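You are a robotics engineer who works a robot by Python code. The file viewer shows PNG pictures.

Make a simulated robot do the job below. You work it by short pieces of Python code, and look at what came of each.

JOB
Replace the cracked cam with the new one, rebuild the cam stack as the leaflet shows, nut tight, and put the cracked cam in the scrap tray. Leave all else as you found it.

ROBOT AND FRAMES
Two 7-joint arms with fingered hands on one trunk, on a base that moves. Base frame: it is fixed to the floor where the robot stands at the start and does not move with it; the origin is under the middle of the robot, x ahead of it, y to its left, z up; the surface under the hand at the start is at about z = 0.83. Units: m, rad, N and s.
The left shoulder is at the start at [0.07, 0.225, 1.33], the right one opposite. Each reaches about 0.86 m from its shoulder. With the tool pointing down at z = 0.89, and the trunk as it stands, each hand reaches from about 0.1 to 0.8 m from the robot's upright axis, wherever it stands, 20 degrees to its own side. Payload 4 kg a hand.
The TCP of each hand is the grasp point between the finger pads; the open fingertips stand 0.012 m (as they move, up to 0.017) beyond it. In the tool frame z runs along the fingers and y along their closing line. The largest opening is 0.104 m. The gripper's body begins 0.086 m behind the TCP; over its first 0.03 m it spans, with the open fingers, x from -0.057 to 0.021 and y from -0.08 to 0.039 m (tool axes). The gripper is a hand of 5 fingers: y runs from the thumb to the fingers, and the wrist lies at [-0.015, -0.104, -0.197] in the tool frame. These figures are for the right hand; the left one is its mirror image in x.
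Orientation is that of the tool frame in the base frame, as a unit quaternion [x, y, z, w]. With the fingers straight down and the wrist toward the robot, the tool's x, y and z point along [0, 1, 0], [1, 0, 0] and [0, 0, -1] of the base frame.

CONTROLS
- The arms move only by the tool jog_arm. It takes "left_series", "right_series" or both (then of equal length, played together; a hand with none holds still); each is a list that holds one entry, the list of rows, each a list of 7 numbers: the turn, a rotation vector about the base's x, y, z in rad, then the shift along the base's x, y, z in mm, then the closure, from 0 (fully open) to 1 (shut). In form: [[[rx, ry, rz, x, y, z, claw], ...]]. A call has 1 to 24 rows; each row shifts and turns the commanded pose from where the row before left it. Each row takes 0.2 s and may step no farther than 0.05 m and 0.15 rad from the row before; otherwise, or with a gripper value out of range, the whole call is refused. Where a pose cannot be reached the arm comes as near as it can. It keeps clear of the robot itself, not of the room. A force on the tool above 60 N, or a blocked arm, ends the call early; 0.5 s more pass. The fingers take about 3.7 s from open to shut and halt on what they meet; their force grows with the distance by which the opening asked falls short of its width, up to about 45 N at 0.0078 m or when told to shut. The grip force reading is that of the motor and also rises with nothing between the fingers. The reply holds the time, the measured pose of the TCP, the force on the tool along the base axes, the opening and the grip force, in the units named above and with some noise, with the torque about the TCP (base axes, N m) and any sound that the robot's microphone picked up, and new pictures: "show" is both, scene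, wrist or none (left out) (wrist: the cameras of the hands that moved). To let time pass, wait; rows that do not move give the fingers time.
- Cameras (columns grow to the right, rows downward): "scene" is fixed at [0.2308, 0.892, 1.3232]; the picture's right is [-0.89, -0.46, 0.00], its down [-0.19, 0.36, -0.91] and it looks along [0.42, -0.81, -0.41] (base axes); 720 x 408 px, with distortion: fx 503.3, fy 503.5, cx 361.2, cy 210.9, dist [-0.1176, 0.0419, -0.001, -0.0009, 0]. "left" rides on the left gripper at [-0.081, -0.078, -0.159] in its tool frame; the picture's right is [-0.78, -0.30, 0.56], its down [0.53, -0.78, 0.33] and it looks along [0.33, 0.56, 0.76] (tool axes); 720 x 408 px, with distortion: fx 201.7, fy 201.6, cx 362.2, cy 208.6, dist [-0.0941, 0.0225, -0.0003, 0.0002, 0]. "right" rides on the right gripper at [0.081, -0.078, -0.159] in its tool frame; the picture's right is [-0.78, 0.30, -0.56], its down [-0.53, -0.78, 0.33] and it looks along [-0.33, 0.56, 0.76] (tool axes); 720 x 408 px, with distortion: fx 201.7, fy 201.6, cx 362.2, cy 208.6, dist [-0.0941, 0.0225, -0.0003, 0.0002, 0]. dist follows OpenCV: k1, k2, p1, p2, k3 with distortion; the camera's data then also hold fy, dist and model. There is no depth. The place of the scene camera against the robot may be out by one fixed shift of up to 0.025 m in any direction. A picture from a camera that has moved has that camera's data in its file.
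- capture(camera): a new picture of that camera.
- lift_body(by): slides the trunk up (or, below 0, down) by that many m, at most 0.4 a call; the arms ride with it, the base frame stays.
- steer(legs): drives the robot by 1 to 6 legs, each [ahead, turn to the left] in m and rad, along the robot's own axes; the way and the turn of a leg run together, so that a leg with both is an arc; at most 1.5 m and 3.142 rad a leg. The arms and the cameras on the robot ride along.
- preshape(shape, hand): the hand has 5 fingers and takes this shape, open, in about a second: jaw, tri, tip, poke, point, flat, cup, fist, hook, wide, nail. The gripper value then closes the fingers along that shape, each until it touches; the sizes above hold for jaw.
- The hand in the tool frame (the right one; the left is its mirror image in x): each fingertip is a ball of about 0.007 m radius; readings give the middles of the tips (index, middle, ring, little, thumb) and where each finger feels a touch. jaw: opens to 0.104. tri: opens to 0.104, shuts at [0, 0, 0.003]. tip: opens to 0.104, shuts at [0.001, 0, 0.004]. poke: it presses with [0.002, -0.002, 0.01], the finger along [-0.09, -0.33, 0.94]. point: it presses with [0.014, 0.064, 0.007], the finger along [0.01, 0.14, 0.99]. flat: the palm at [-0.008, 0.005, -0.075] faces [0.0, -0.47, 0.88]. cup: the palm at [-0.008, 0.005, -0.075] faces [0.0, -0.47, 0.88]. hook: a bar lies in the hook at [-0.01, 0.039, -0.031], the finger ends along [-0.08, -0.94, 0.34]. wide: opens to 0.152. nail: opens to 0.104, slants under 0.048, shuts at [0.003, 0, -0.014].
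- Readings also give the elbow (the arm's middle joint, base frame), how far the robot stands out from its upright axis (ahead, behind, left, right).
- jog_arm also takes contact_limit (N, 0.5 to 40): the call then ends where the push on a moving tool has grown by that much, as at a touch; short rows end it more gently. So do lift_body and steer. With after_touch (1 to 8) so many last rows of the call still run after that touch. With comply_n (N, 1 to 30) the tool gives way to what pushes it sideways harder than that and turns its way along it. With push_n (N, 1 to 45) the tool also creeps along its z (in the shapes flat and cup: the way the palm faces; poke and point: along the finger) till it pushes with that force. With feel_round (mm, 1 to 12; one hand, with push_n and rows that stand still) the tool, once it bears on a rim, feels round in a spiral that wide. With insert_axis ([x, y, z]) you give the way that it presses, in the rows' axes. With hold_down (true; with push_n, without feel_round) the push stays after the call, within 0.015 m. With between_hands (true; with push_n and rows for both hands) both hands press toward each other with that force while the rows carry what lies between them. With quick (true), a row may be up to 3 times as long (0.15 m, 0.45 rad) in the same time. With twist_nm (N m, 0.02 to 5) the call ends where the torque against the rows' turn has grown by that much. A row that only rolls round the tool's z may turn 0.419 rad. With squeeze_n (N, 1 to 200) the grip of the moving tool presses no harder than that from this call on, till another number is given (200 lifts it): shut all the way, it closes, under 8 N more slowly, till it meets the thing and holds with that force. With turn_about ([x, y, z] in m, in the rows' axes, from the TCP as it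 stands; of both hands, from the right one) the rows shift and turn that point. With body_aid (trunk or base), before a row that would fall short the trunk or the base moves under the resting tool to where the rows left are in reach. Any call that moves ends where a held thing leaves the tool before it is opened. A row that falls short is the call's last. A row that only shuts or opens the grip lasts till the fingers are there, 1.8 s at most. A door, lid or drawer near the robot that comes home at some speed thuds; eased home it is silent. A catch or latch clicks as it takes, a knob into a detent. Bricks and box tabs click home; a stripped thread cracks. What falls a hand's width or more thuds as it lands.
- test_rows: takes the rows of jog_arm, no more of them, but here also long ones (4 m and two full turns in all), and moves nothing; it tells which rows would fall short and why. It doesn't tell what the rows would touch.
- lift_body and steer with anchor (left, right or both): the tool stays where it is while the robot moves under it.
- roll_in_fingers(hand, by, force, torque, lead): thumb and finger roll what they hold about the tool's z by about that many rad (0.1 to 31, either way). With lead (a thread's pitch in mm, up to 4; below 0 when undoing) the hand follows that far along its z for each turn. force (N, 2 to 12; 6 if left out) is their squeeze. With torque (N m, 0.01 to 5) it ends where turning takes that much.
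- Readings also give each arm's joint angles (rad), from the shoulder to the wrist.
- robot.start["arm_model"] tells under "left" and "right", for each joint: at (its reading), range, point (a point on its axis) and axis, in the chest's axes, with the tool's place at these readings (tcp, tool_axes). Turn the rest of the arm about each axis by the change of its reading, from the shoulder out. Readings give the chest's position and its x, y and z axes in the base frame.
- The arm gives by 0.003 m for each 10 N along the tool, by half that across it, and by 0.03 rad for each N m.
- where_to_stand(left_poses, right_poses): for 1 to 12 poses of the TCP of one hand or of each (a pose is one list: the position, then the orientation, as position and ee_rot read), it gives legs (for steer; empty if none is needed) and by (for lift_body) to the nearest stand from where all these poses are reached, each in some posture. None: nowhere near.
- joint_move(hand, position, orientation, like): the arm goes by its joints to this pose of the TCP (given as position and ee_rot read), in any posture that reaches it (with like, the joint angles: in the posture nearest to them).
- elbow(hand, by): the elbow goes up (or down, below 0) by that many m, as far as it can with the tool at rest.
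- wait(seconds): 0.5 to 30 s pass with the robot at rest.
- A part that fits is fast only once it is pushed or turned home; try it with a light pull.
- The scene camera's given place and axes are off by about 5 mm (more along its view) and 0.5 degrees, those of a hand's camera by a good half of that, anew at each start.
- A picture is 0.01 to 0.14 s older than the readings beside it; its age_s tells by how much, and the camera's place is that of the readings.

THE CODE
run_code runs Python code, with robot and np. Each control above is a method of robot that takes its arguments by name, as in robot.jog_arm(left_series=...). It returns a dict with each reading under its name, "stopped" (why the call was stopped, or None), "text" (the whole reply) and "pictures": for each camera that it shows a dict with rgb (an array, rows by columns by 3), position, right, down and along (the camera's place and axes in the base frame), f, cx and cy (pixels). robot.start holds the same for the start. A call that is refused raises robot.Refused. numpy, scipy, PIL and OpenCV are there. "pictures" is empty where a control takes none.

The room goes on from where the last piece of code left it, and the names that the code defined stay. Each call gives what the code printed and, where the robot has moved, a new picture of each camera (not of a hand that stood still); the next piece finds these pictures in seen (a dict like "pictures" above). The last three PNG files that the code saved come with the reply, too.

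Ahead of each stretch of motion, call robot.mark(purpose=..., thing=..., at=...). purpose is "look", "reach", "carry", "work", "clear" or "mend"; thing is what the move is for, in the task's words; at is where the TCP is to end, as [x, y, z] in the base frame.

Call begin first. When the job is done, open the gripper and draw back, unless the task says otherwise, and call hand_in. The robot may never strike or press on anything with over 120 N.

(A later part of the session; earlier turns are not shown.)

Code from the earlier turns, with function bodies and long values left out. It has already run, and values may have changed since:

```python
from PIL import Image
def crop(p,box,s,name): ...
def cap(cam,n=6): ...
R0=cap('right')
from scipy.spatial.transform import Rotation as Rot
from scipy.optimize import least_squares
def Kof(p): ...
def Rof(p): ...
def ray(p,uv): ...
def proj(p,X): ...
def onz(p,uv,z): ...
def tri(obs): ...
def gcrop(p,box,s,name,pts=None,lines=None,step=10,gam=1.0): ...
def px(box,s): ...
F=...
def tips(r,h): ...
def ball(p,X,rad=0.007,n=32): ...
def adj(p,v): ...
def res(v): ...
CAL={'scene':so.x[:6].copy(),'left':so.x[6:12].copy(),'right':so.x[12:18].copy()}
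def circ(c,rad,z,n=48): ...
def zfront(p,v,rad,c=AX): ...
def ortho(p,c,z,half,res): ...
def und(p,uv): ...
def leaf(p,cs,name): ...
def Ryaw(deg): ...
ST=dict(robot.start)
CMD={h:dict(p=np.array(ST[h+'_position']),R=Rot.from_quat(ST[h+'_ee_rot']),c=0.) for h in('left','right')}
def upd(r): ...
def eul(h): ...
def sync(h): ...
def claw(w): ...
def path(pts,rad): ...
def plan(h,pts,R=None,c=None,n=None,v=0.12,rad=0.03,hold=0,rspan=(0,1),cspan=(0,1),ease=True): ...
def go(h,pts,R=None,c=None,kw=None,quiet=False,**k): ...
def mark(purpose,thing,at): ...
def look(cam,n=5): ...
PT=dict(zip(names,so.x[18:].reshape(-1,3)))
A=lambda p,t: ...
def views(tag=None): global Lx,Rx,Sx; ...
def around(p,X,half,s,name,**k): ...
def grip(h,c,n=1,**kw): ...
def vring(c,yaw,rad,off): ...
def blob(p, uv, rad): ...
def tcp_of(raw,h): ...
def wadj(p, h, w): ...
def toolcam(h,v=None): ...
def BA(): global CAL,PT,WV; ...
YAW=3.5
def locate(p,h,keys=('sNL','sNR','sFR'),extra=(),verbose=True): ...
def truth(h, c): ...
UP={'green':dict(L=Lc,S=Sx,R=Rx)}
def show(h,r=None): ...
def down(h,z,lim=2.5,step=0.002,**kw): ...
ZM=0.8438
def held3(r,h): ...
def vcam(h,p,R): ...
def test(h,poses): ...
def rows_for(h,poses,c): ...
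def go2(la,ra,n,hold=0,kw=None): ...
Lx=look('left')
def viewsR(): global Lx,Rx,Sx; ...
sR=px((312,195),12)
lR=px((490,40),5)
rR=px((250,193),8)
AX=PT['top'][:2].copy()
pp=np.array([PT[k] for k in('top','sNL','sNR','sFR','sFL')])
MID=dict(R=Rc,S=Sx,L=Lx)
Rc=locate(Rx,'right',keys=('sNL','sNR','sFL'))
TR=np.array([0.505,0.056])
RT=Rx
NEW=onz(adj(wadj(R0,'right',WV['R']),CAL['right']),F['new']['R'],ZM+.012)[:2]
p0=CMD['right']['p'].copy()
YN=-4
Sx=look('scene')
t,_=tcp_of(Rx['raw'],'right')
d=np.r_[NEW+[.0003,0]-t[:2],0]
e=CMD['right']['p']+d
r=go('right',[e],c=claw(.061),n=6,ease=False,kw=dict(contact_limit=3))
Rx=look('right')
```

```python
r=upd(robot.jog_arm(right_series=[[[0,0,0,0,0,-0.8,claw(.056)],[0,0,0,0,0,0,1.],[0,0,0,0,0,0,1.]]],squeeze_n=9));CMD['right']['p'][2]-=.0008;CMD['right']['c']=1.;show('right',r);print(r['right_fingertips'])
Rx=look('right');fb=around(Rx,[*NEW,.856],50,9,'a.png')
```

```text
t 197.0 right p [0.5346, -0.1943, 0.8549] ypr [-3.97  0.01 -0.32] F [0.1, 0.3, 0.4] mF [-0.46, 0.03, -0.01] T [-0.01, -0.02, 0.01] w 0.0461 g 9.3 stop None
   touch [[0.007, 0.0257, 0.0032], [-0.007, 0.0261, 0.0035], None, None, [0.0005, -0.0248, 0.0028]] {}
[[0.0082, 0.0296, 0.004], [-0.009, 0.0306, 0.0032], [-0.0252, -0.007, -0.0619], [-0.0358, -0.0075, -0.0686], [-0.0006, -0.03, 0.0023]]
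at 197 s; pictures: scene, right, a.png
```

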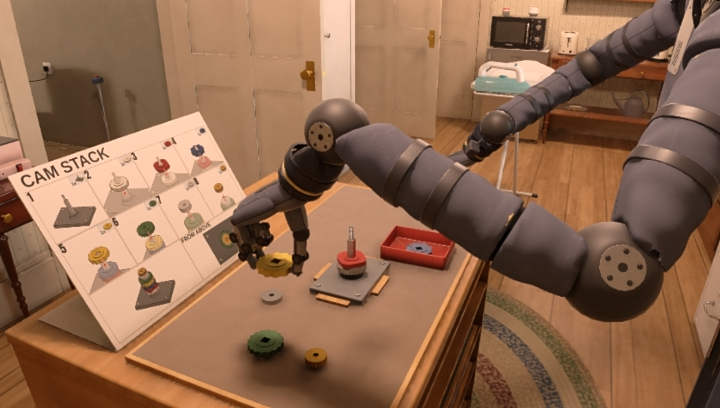

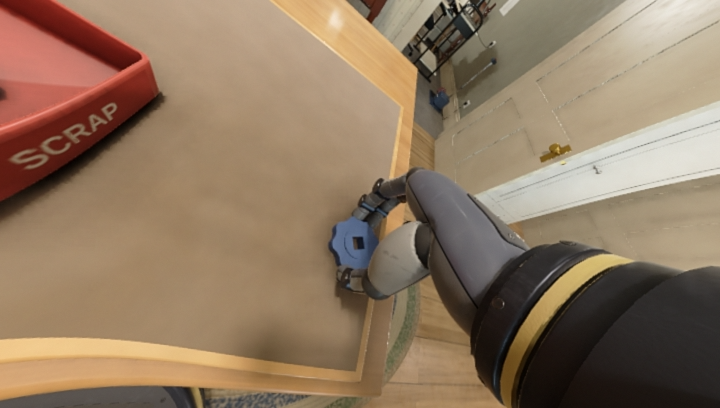

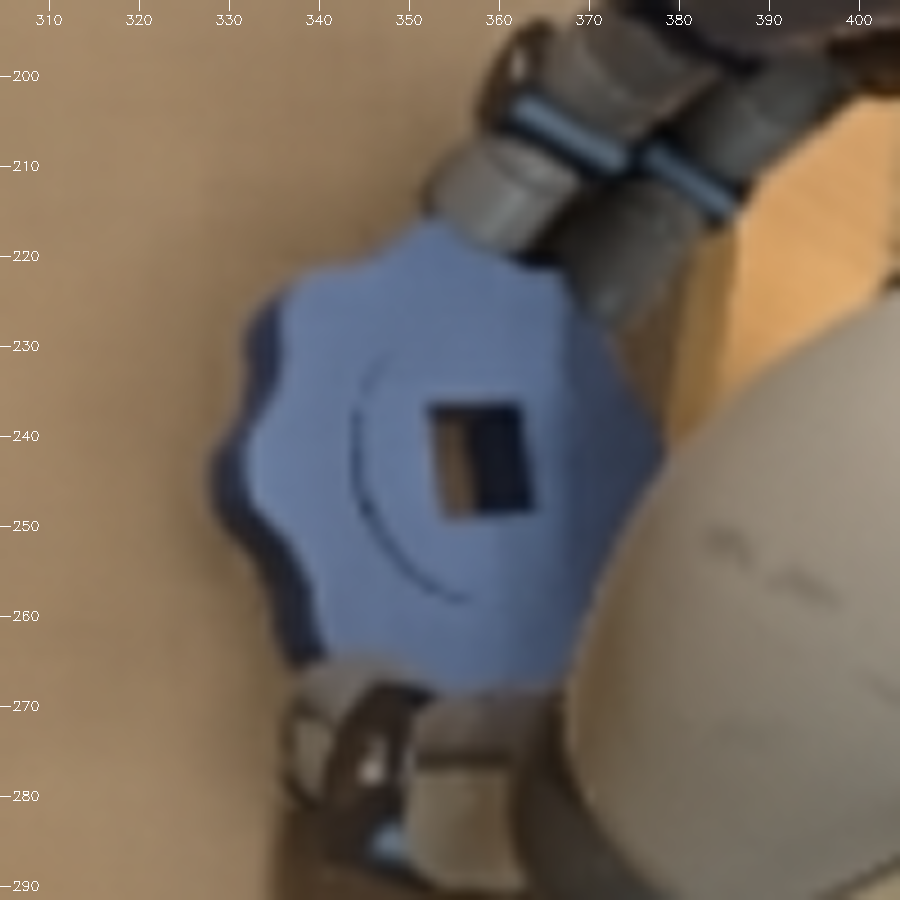

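```python
def sq(P):
    P=np.array(P);c=P.mean(0);z=((P[:,0]-c[0])+1j*(P[:,1]-c[1]));a=np.degrees(np.angle(-(z**4).sum()))/4
    return c,a,np.abs(z).mean()*2**.5
cs=[fb(425,402),fb(522,400),fb(538,513),fb(441,522)]
c,a,w=sq([onz(Rx,uv,ZM+.012) for uv in cs]);print(c,a,w)
YI=YN+(YAW+90-a);print(YI)
assert 55<YI<70
p0=CMD['right']['p'].copy()
mark('carry','new cam',[*AX,0.903])
r=go('right',[[p0[0],p0[1],0.97],[*AX,1.02],[*AX,0.969]],Ryaw(YI),rad=[0.09,0.035],n=22,hold=2,rspan=(.12,.88))
viewsR();Rc=locate(Rx,'right',keys=('sNL','sNR','sFL'))
```

```text
[ 0.53254066 -0.19666583  0.8558    ] 27.157018375797026 0.012332602416841271
62.34298162420298
t 202.0 right p [0.5776, 0.1989, 0.9692] ypr [62.34  0.2   0.17] F [1.2, -0.8, 0.4] mF [0.11, 0.06, -0.05] T [-0.01, 0.02, 0.02] w 0.0454 g 9.1 stop None
   touch [[0.0086, 0.024, 0.0044], [-0.0069, 0.0252, 0.0038], None, None, [-0.0003, -0.0251, 0.0033]] {}
seen TCP [0.5768 0.1974 0.969 ] off axis mm [-0.6 -0.5] ypr [ 6.242e+01  2.100e-01 -2.000e-02] w [ 0.2  1.8 -0.7 -0.5  0.8  3.5] cost 3.2
at 202 s; pictures: scene, right, a.png, b.png, c.png
```

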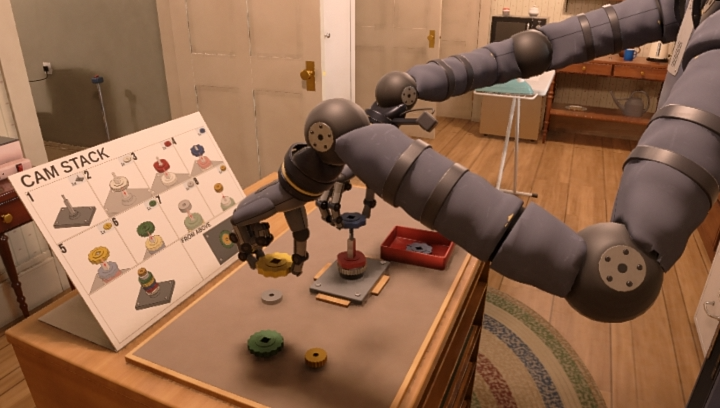

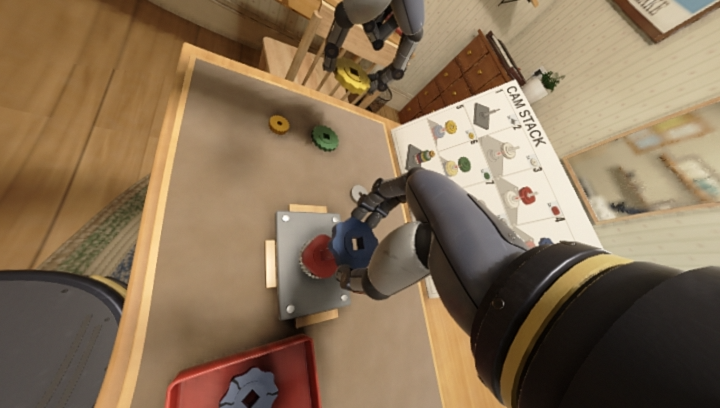

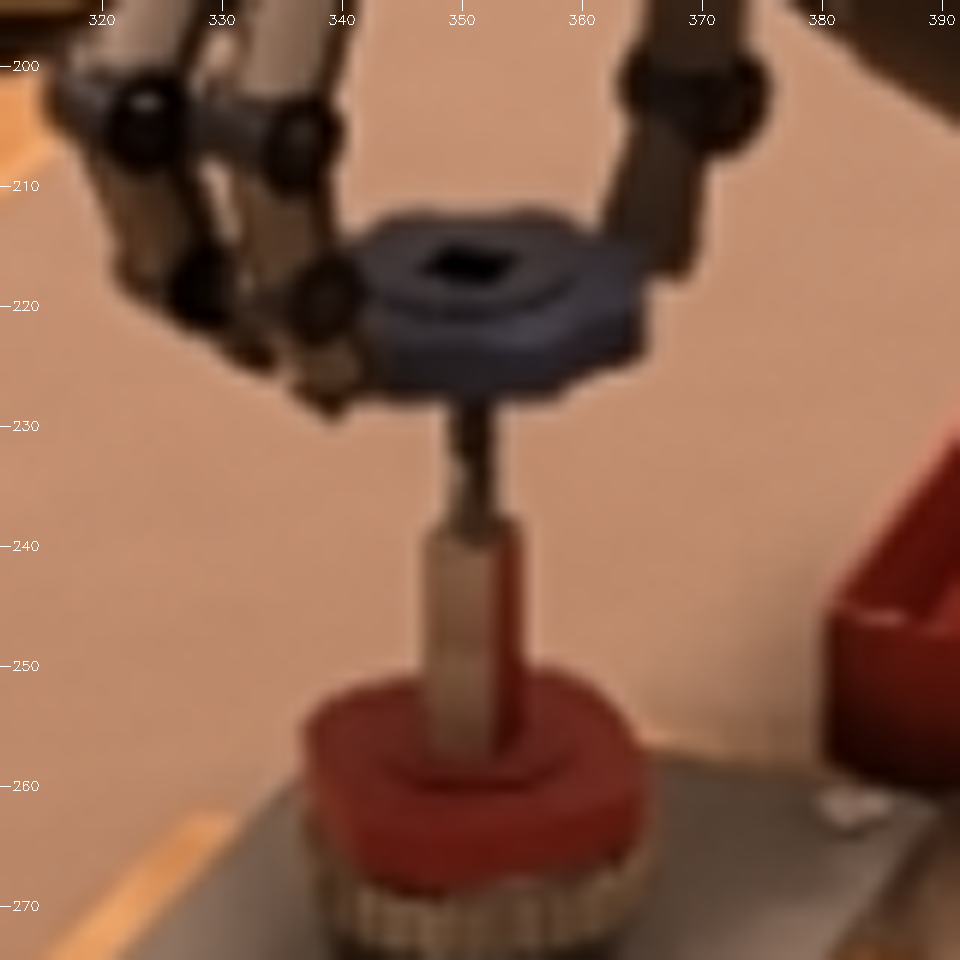

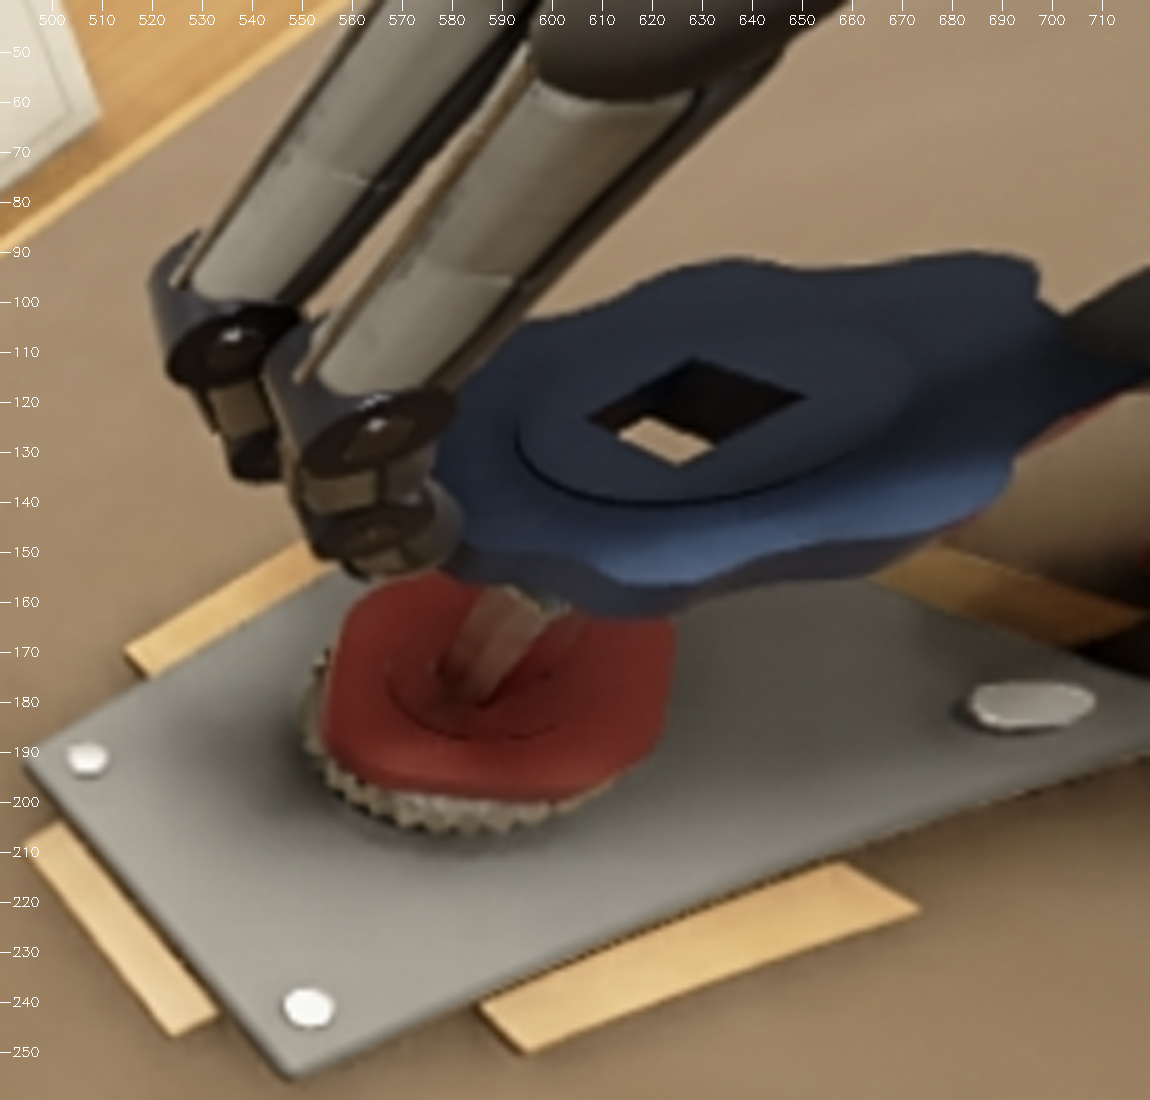

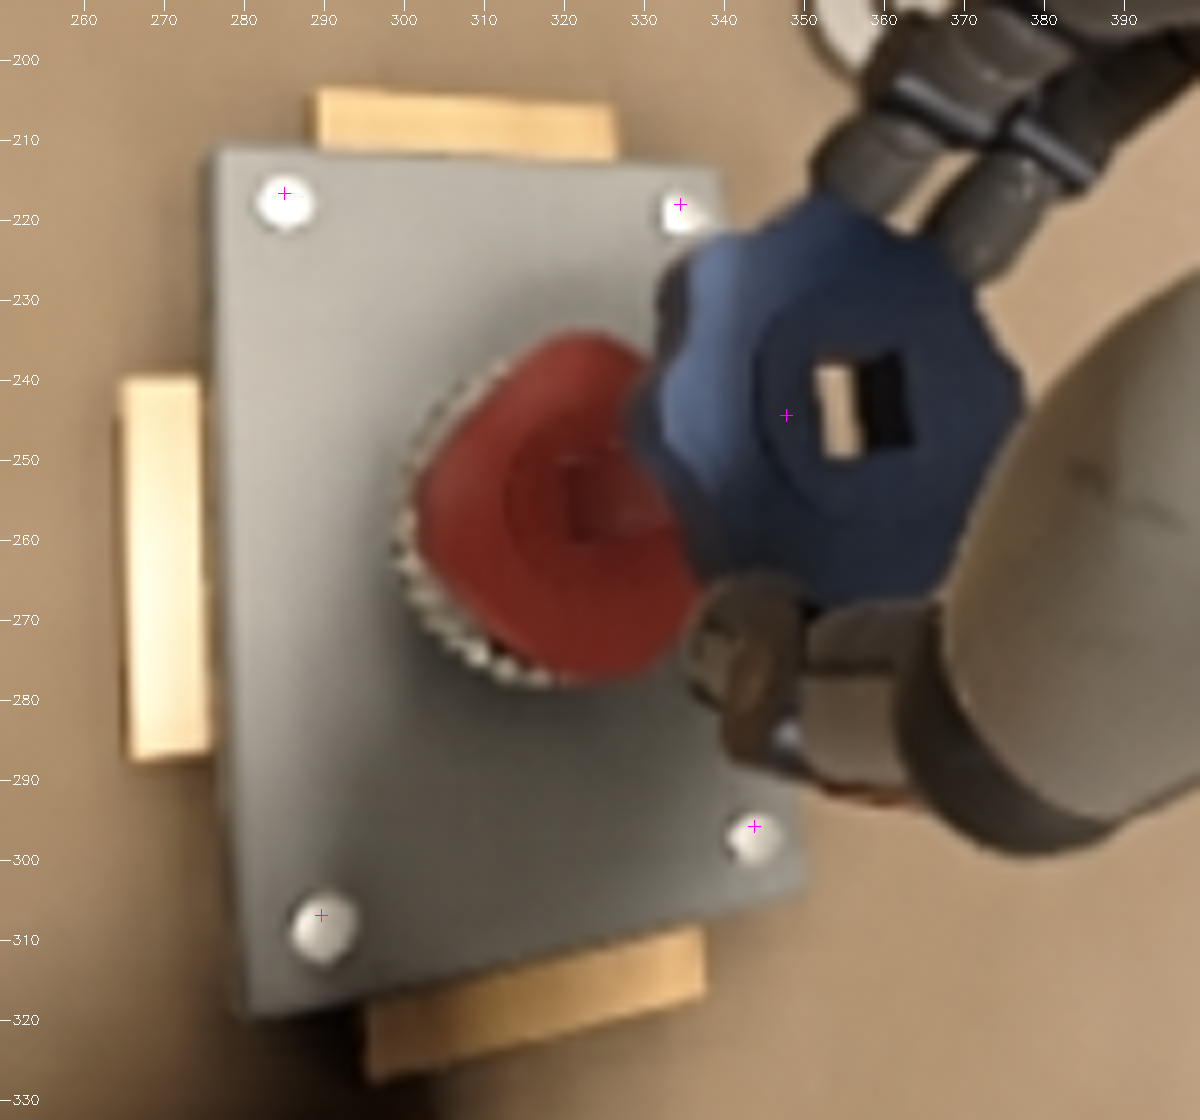

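```python
obl=dict(sNL=lR(309,1007),sFL=lR(87,758),sNR=lR(1032,703))
LW=locate(MID['L'],'left',keys=(),extra=[(PT[k],uv) for k,uv in obl.items()]+[(PT['top'],lR(627,489))])
def withpose(p,c):
    q=dict(c);q['rgb']=p['rgb'];return q
def cam_model(n,R0=.0247,a=.0016):
    t=np.linspace(0,2*np.pi,193);rr_=R0+a*np.cos(n*t);o=np.c_[rr_*np.cos(t),rr_*np.sin(t)]
    h=.006*np.array([[1,1],[-1,1],[-1,-1],[1,-1],[1,1]])
    Z=lambda P,z:np.c_[P,np.full(len(P),z)]
    return dict(top=Z(o,-.0015),bot=Z(o,-.0105),hub=circ((0,0),.015,0,96),ht=Z(h,0),hb=Z(h,-.012))
def place(P,v): return Rot.from_euler('zyx',v[3:],degrees=True).apply(P)+v[:3]
def fitcam(M,v0,corn,edges):
    def res(v):
        o=[]
        for p,k,uv,sg in corn:
            q=proj(p,place(M[k][:4] if k!='c' else np.zeros((1,3)),v));d=q-uv;o+=list(d[np.argmin((d**2).sum(1))]/sg)
        for p,k,uv,sg in edges:
            q=proj(p,place(M[k],v));a=q[:-1];b=q[1:]-a;t=np.clip(((uv-a)*b).sum(1)/(b*b).sum(1),0,1);d=a+b*t[:,None]-uv;i=np.argmin((d**2).sum(1))
            o.append((b[i,0]*d[i,1]-b[i,1]*d[i,0])/np.linalg.norm(b[i])/sg)
        return np.array(o)
    so=least_squares(res,v0,x_scale=[.001]*3+[1]*3);v=so.x;sd=np.sqrt(np.diag(np.linalg.inv(so.jac.T@so.jac)))
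    print('top',np.round(v[:3],4),'off',np.round((v[:2]-AX)*1e3,1),'bottom off',np.round((place([0,0,-.012],v)[:2]-AX)*1e3,1),'ypr',np.round(v[3:],1),'sd',np.round(sd*([1e3]*3+[1]*3),1),'cost',round(so.cost,1));return v
def overlayR(M,v,Sx,Lc,Rc):
    ls=[place(P,v) for P in M.values()]
    around(Sx,v[:3],28,16,'a.png',lines=ls);gcrop(Lc,(560,70,720,200),7,'b.png',lines=ls);around(Rc,v[:3],40,12,'c.png',lines=ls)
MB=cam_model(8)
Lo=withpose(UP['old']['L'],LW);Ro=UP['old']['R'];So=UP['old']['S']
vo=fitcam(MB,[*AX,.971,3.5,0,0],[(Lo,'ht',lR(*u),.5) for u in[(735,338),(856,379),(712,456),(614,406)]]+[(Lo,'hb',lR(685,396),.5)]+[(Ro,'ht',rR(*u),.4) for u in[(812,366),(902,354),(920,452),(830,467)]]+[(So,'c',sR(483,246),.2)],
 [(So,'top',sR(*u),.3) for u in[(435,183),(545,183),(490,190)]]+[(So,'bot',sR(*u),.3) for u in[(430,391),(545,390),(640,352)]]+[(Lo,'top',lR(*u),.5) for u in[(790,230),(1045,217),(680,580)]])
Lc=withpose(Lx,LW)
v=fitcam(MB,[*AX,.968,3.5,0,0],[(Lc,'ht',lR(*u),.5) for u in[(695,356),(809,397),(678,466),(585,418)]]+[(Lc,'hb',lR(645,416),.5)]+[(Rc,'ht',rR(*u),.4) for u in[(813,362),(903,350),(918,449),(825,461)]]+[(Sx,'c',sR(467,264),.2)],
 [(Sx,'top',sR(*u),.3) for u in[(415,211),(535,210)]]+[(Sx,'bot',sR(*u),.3) for u in[(420,404),(535,402),(625,362)]]+[(Lc,'top',lR(*u),.5) for u in[(745,258),(975,251),(650,585)]])
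overlayR(MB,v,Sx,Lc,Rc)
```

```text
seen TCP [0.5806 0.4116 0.9892] off axis mm [  3.2 213.7] ypr [ 3.95 -0.11  0.23] w [-0.6 -2.4  0.2  3.3  3.  -1. ] cost 4.8
top [0.5765 0.1967 0.9716] off [-0.9 -1.2] bottom off [-0.8 -1.5] ypr [ 3.1 -0.5 -1.5] sd [0.1 0.1 0.2 0.6 0.7 0.5] cost 33.8
top [0.5779 0.1978 0.9687] off [ 0.5 -0.1] bottom off [0.8 0.3] ypr [ 4.3 -1.3  1.7] sd [0.1 0.1 0.2 0.6 0.7 0.5] cost 32.6
at 202 s; pictures: a.png, b.png, c.png
```

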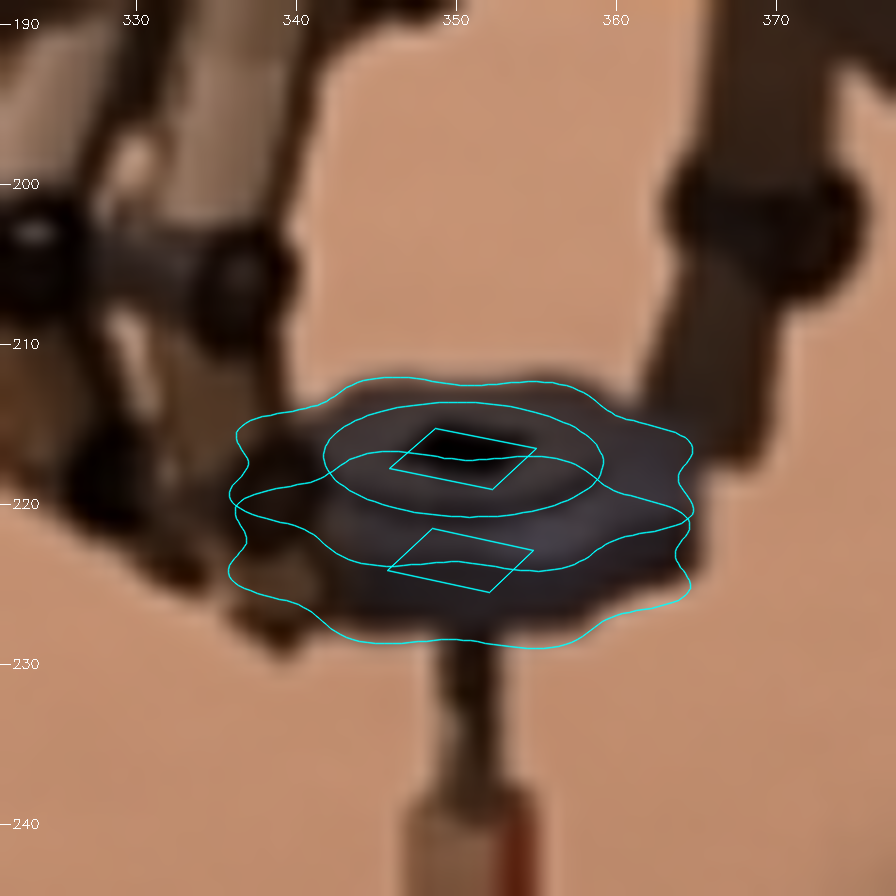

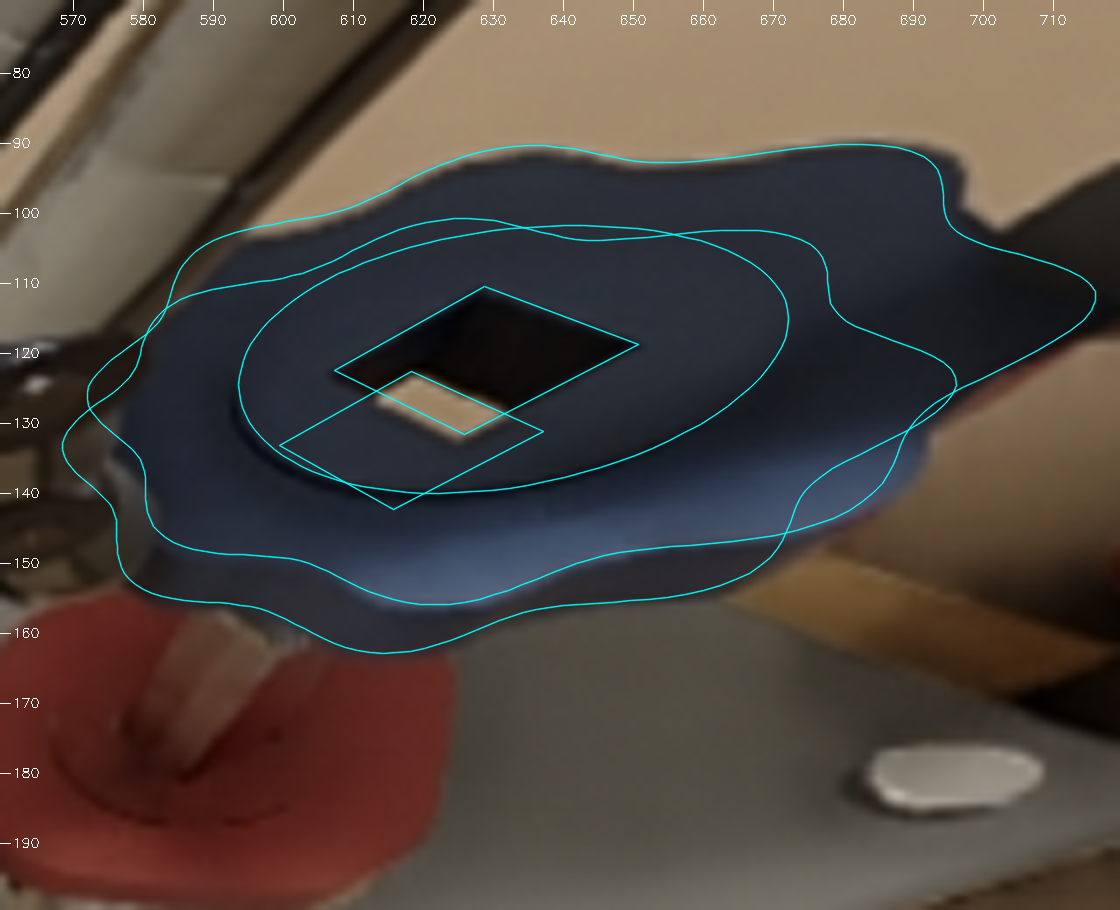

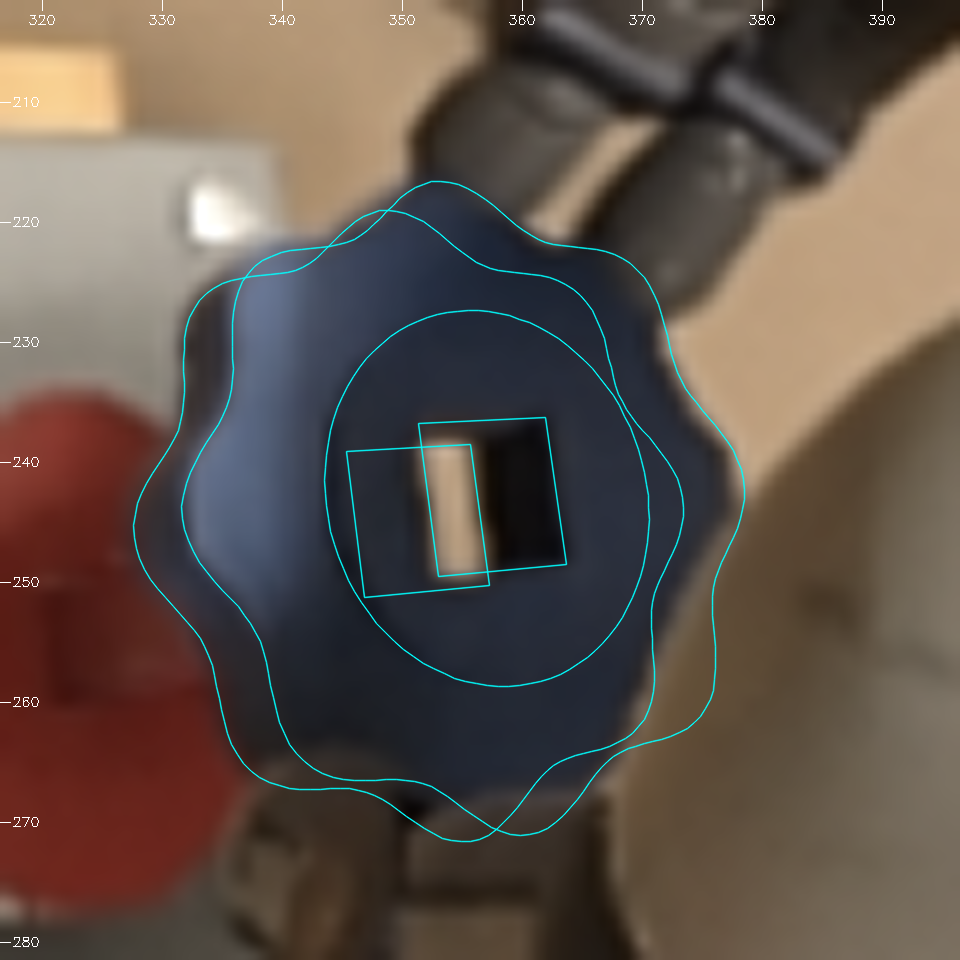

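```python
p0=CMD['right']['p'].copy()
r=go('right',[p0+[-.0006,-.0004,-.027]],n=7,ease=False,kw=dict(contact_limit=3))
viewsR();Rc=locate(Rx,'right',keys=('sNL','sNR','sFL'))
```

```text
t 203.8 right p [0.5749, 0.1996, 0.9401] ypr [62.34  0.2   0.17] F [0.3, 0.2, -0.3] mF None T [-0.02, 0.0, -0.01] w 0.0454 g 9.5 stop None
   touch [[0.0079, 0.0246, 0.0037], [-0.0073, 0.0259, 0.0038], None, None, [-0.0003, -0.0246, 0.0035]] {}
seen TCP [0.5762 0.1979 0.941 ] off axis mm [-1.2  0. ] ypr [ 6.271e+01  2.200e-01 -1.000e-02] w [-0.7 -0.7  1.2 -1.8  0.2  8.3] cost 8.9
at 204 s; pictures: scene, right, a.png, b.png, c.png
```

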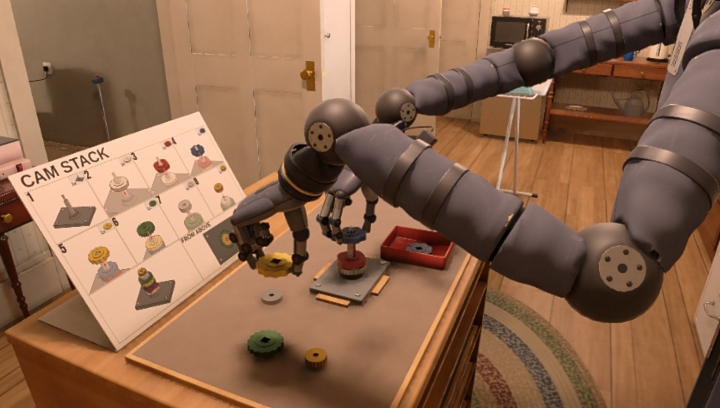

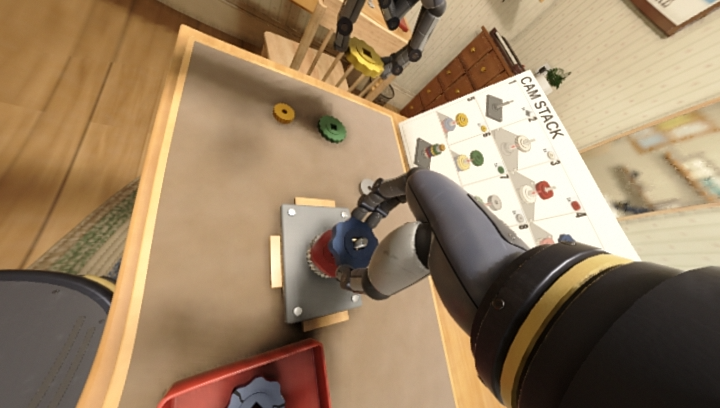

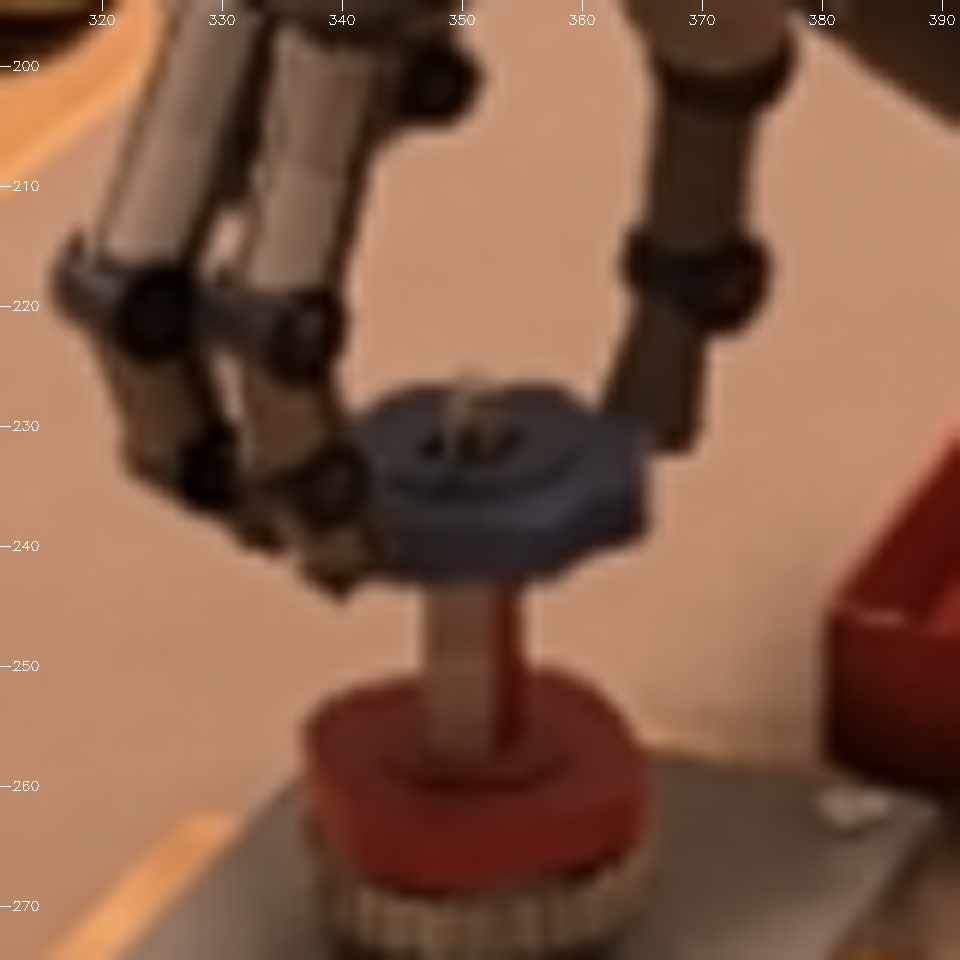

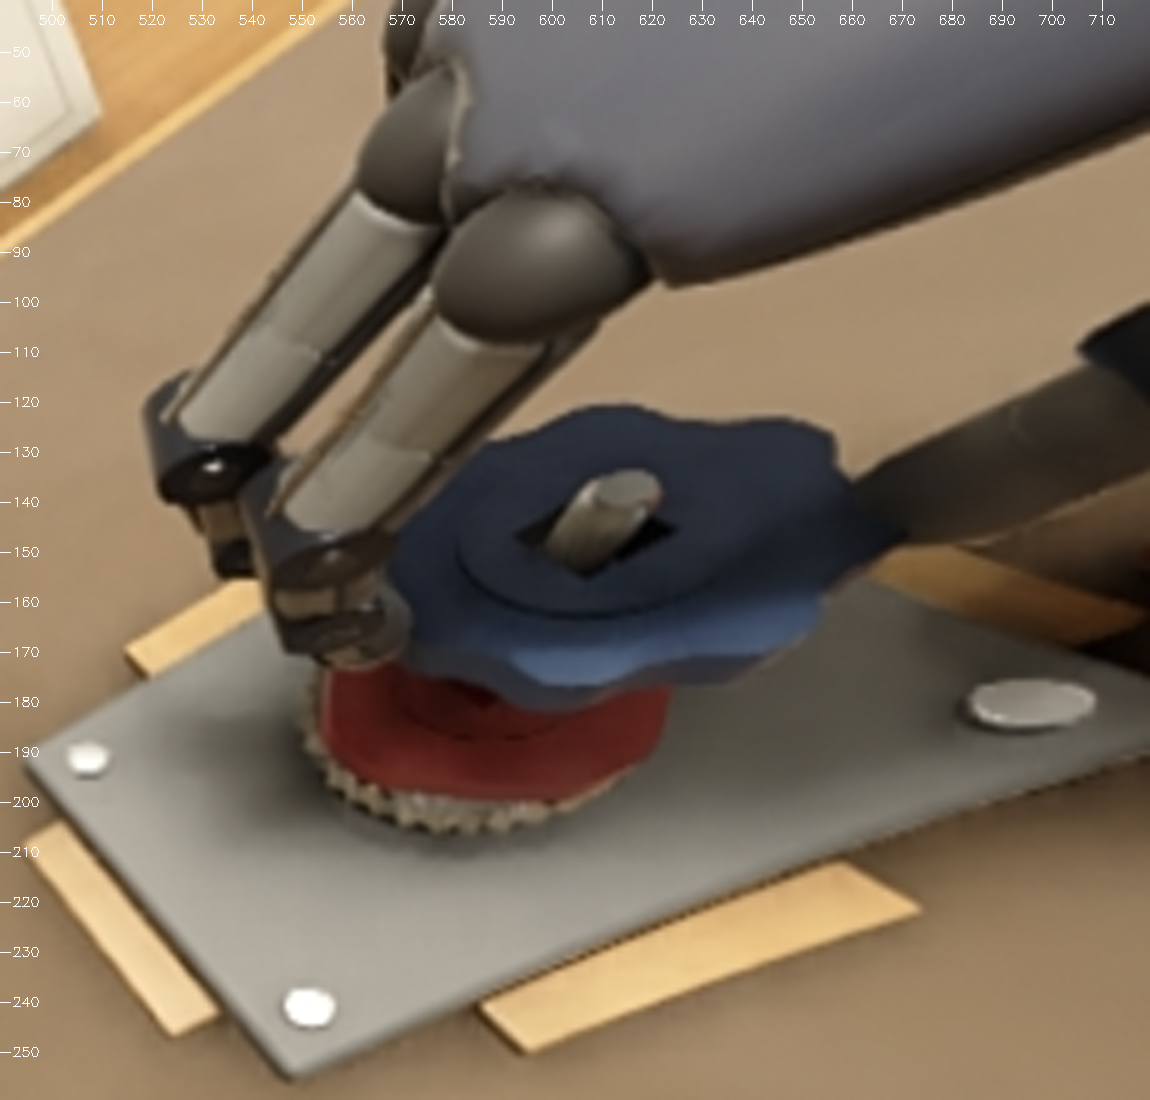

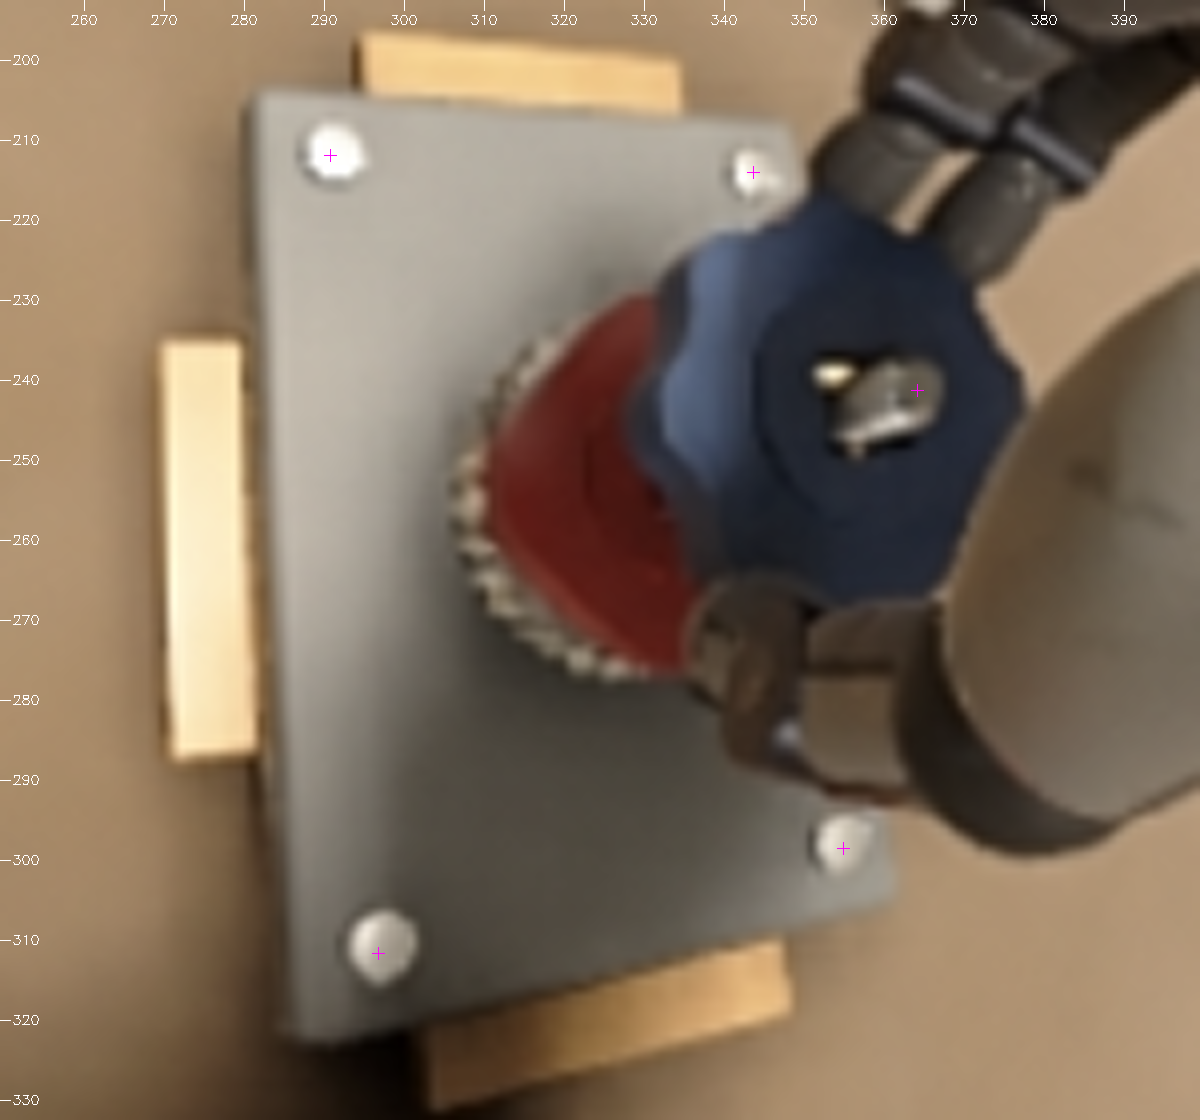

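```python
Lc=locate(Lx,'left',keys=(),extra=[(PT[k],uv) for k,uv in dict(sNL=lR(310,1007),sFL=lR(88,758),sNR=lR(1033,703),top=lR(629,489)).items()])
v=fitcam(MB,[*AX,.941,3.5,0,0],[(Lc,'ht',lR(*u),.5) for u in[(682,528),(585,579),(511,537)]]+[(Rc,'ht',rR(*u),.4) for u in[(813,362),(903,350),(918,449),(825,461)]]+[(Sx,'c',sR(471,444),.2)],
 [(Sx,'top',sR(*u),.3) for u in[(420,385),(535,385)]]+[(Sx,'bot',sR(*u),.3) for u in[(415,582),(535,581),(625,542)]]+[(Lc,'top',lR(*u),.5) for u in[(615,405),(780,418),(560,688)]])
```

```text
seen TCP [0.5807 0.4119 0.9893] off axis mm [  3.3 214. ] ypr [ 3.94 -0.09  0.2 ] w [-0.5 -2.2  0.3  2.8  3.1 -1.4] cost 4.3
top [0.5773 0.1984 0.9409] off [-0.1  0.5] bottom off [-0.3  0.7] ypr [4.7 1.2 1.1] sd [0.2 0.1 0.2 1.1 1.1 0.8] cost 30.7
at 204 s; pictures: none, as the robot has not moved
```

```python
def rowsgo(h,rows,**kw):
    c=CMD[h]['c'];R_=[[0,0,0,*map(float,d),c] for d in rows];p0=CMD[h]['p'].copy()
    r=upd(robot.jog_arm(**{h+'_series':[R_]},**kw));P=p0+np.r_[np.zeros((1,3)),np.cumsum(rows,0)]/1000
    if r['stopped'] and "row's line" in r['stopped']:
        z=r[h+'_position'][2];o=np.argsort(P[:,2]);CMD[h]['p']=np.array([np.interp(z,P[o,2],P[o,0]),np.interp(z,P[o,2],P[o,1]),z])
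    elif r['stopped']: sync(h)
    else: CMD[h]['p']=P[-1]
    show(h,r);return r
mark('carry','new cam',[*AX,0.904])
r=rowsgo('right',[[.1,-.6,-.5],[0,0,-1.5],[0,0,-2],[0,0,-3]]+[[-.03,-.07,-3]]*11,contact_limit=4)
viewsR();Rc=locate(Rx,'right',keys=('sNL','sNR'))
```

```text
t 207.8 right p [0.5769, 0.198, 0.9041] ypr [62.34  0.17  0.28] F [-1.6, 2.2, 0.6] mF None T [0.04, -0.01, -0.02] w 0.045 g 9.2 stop stopped in row 15 (right hand): the force on the tool changed by as much as was asked; the commanded pose now lies on the row's line, as far along as the tool got
   touch [[0.0069, 0.0244, 0.0045], [-0.0063, 0.026, 0.0042], None, None, [0.0006, -0.0246, 0.0027]] {}
seen TCP [0.5771 0.1959 0.9058] off axis mm [-0.3 -2. ] ypr [6.285e+01 1.000e-01 4.000e-02] w [-1.2 -0.   2.8 -3.   0.3  9.9] cost 15.6
at 208 s; pictures: scene, right, a.png, b.png, c.png
```

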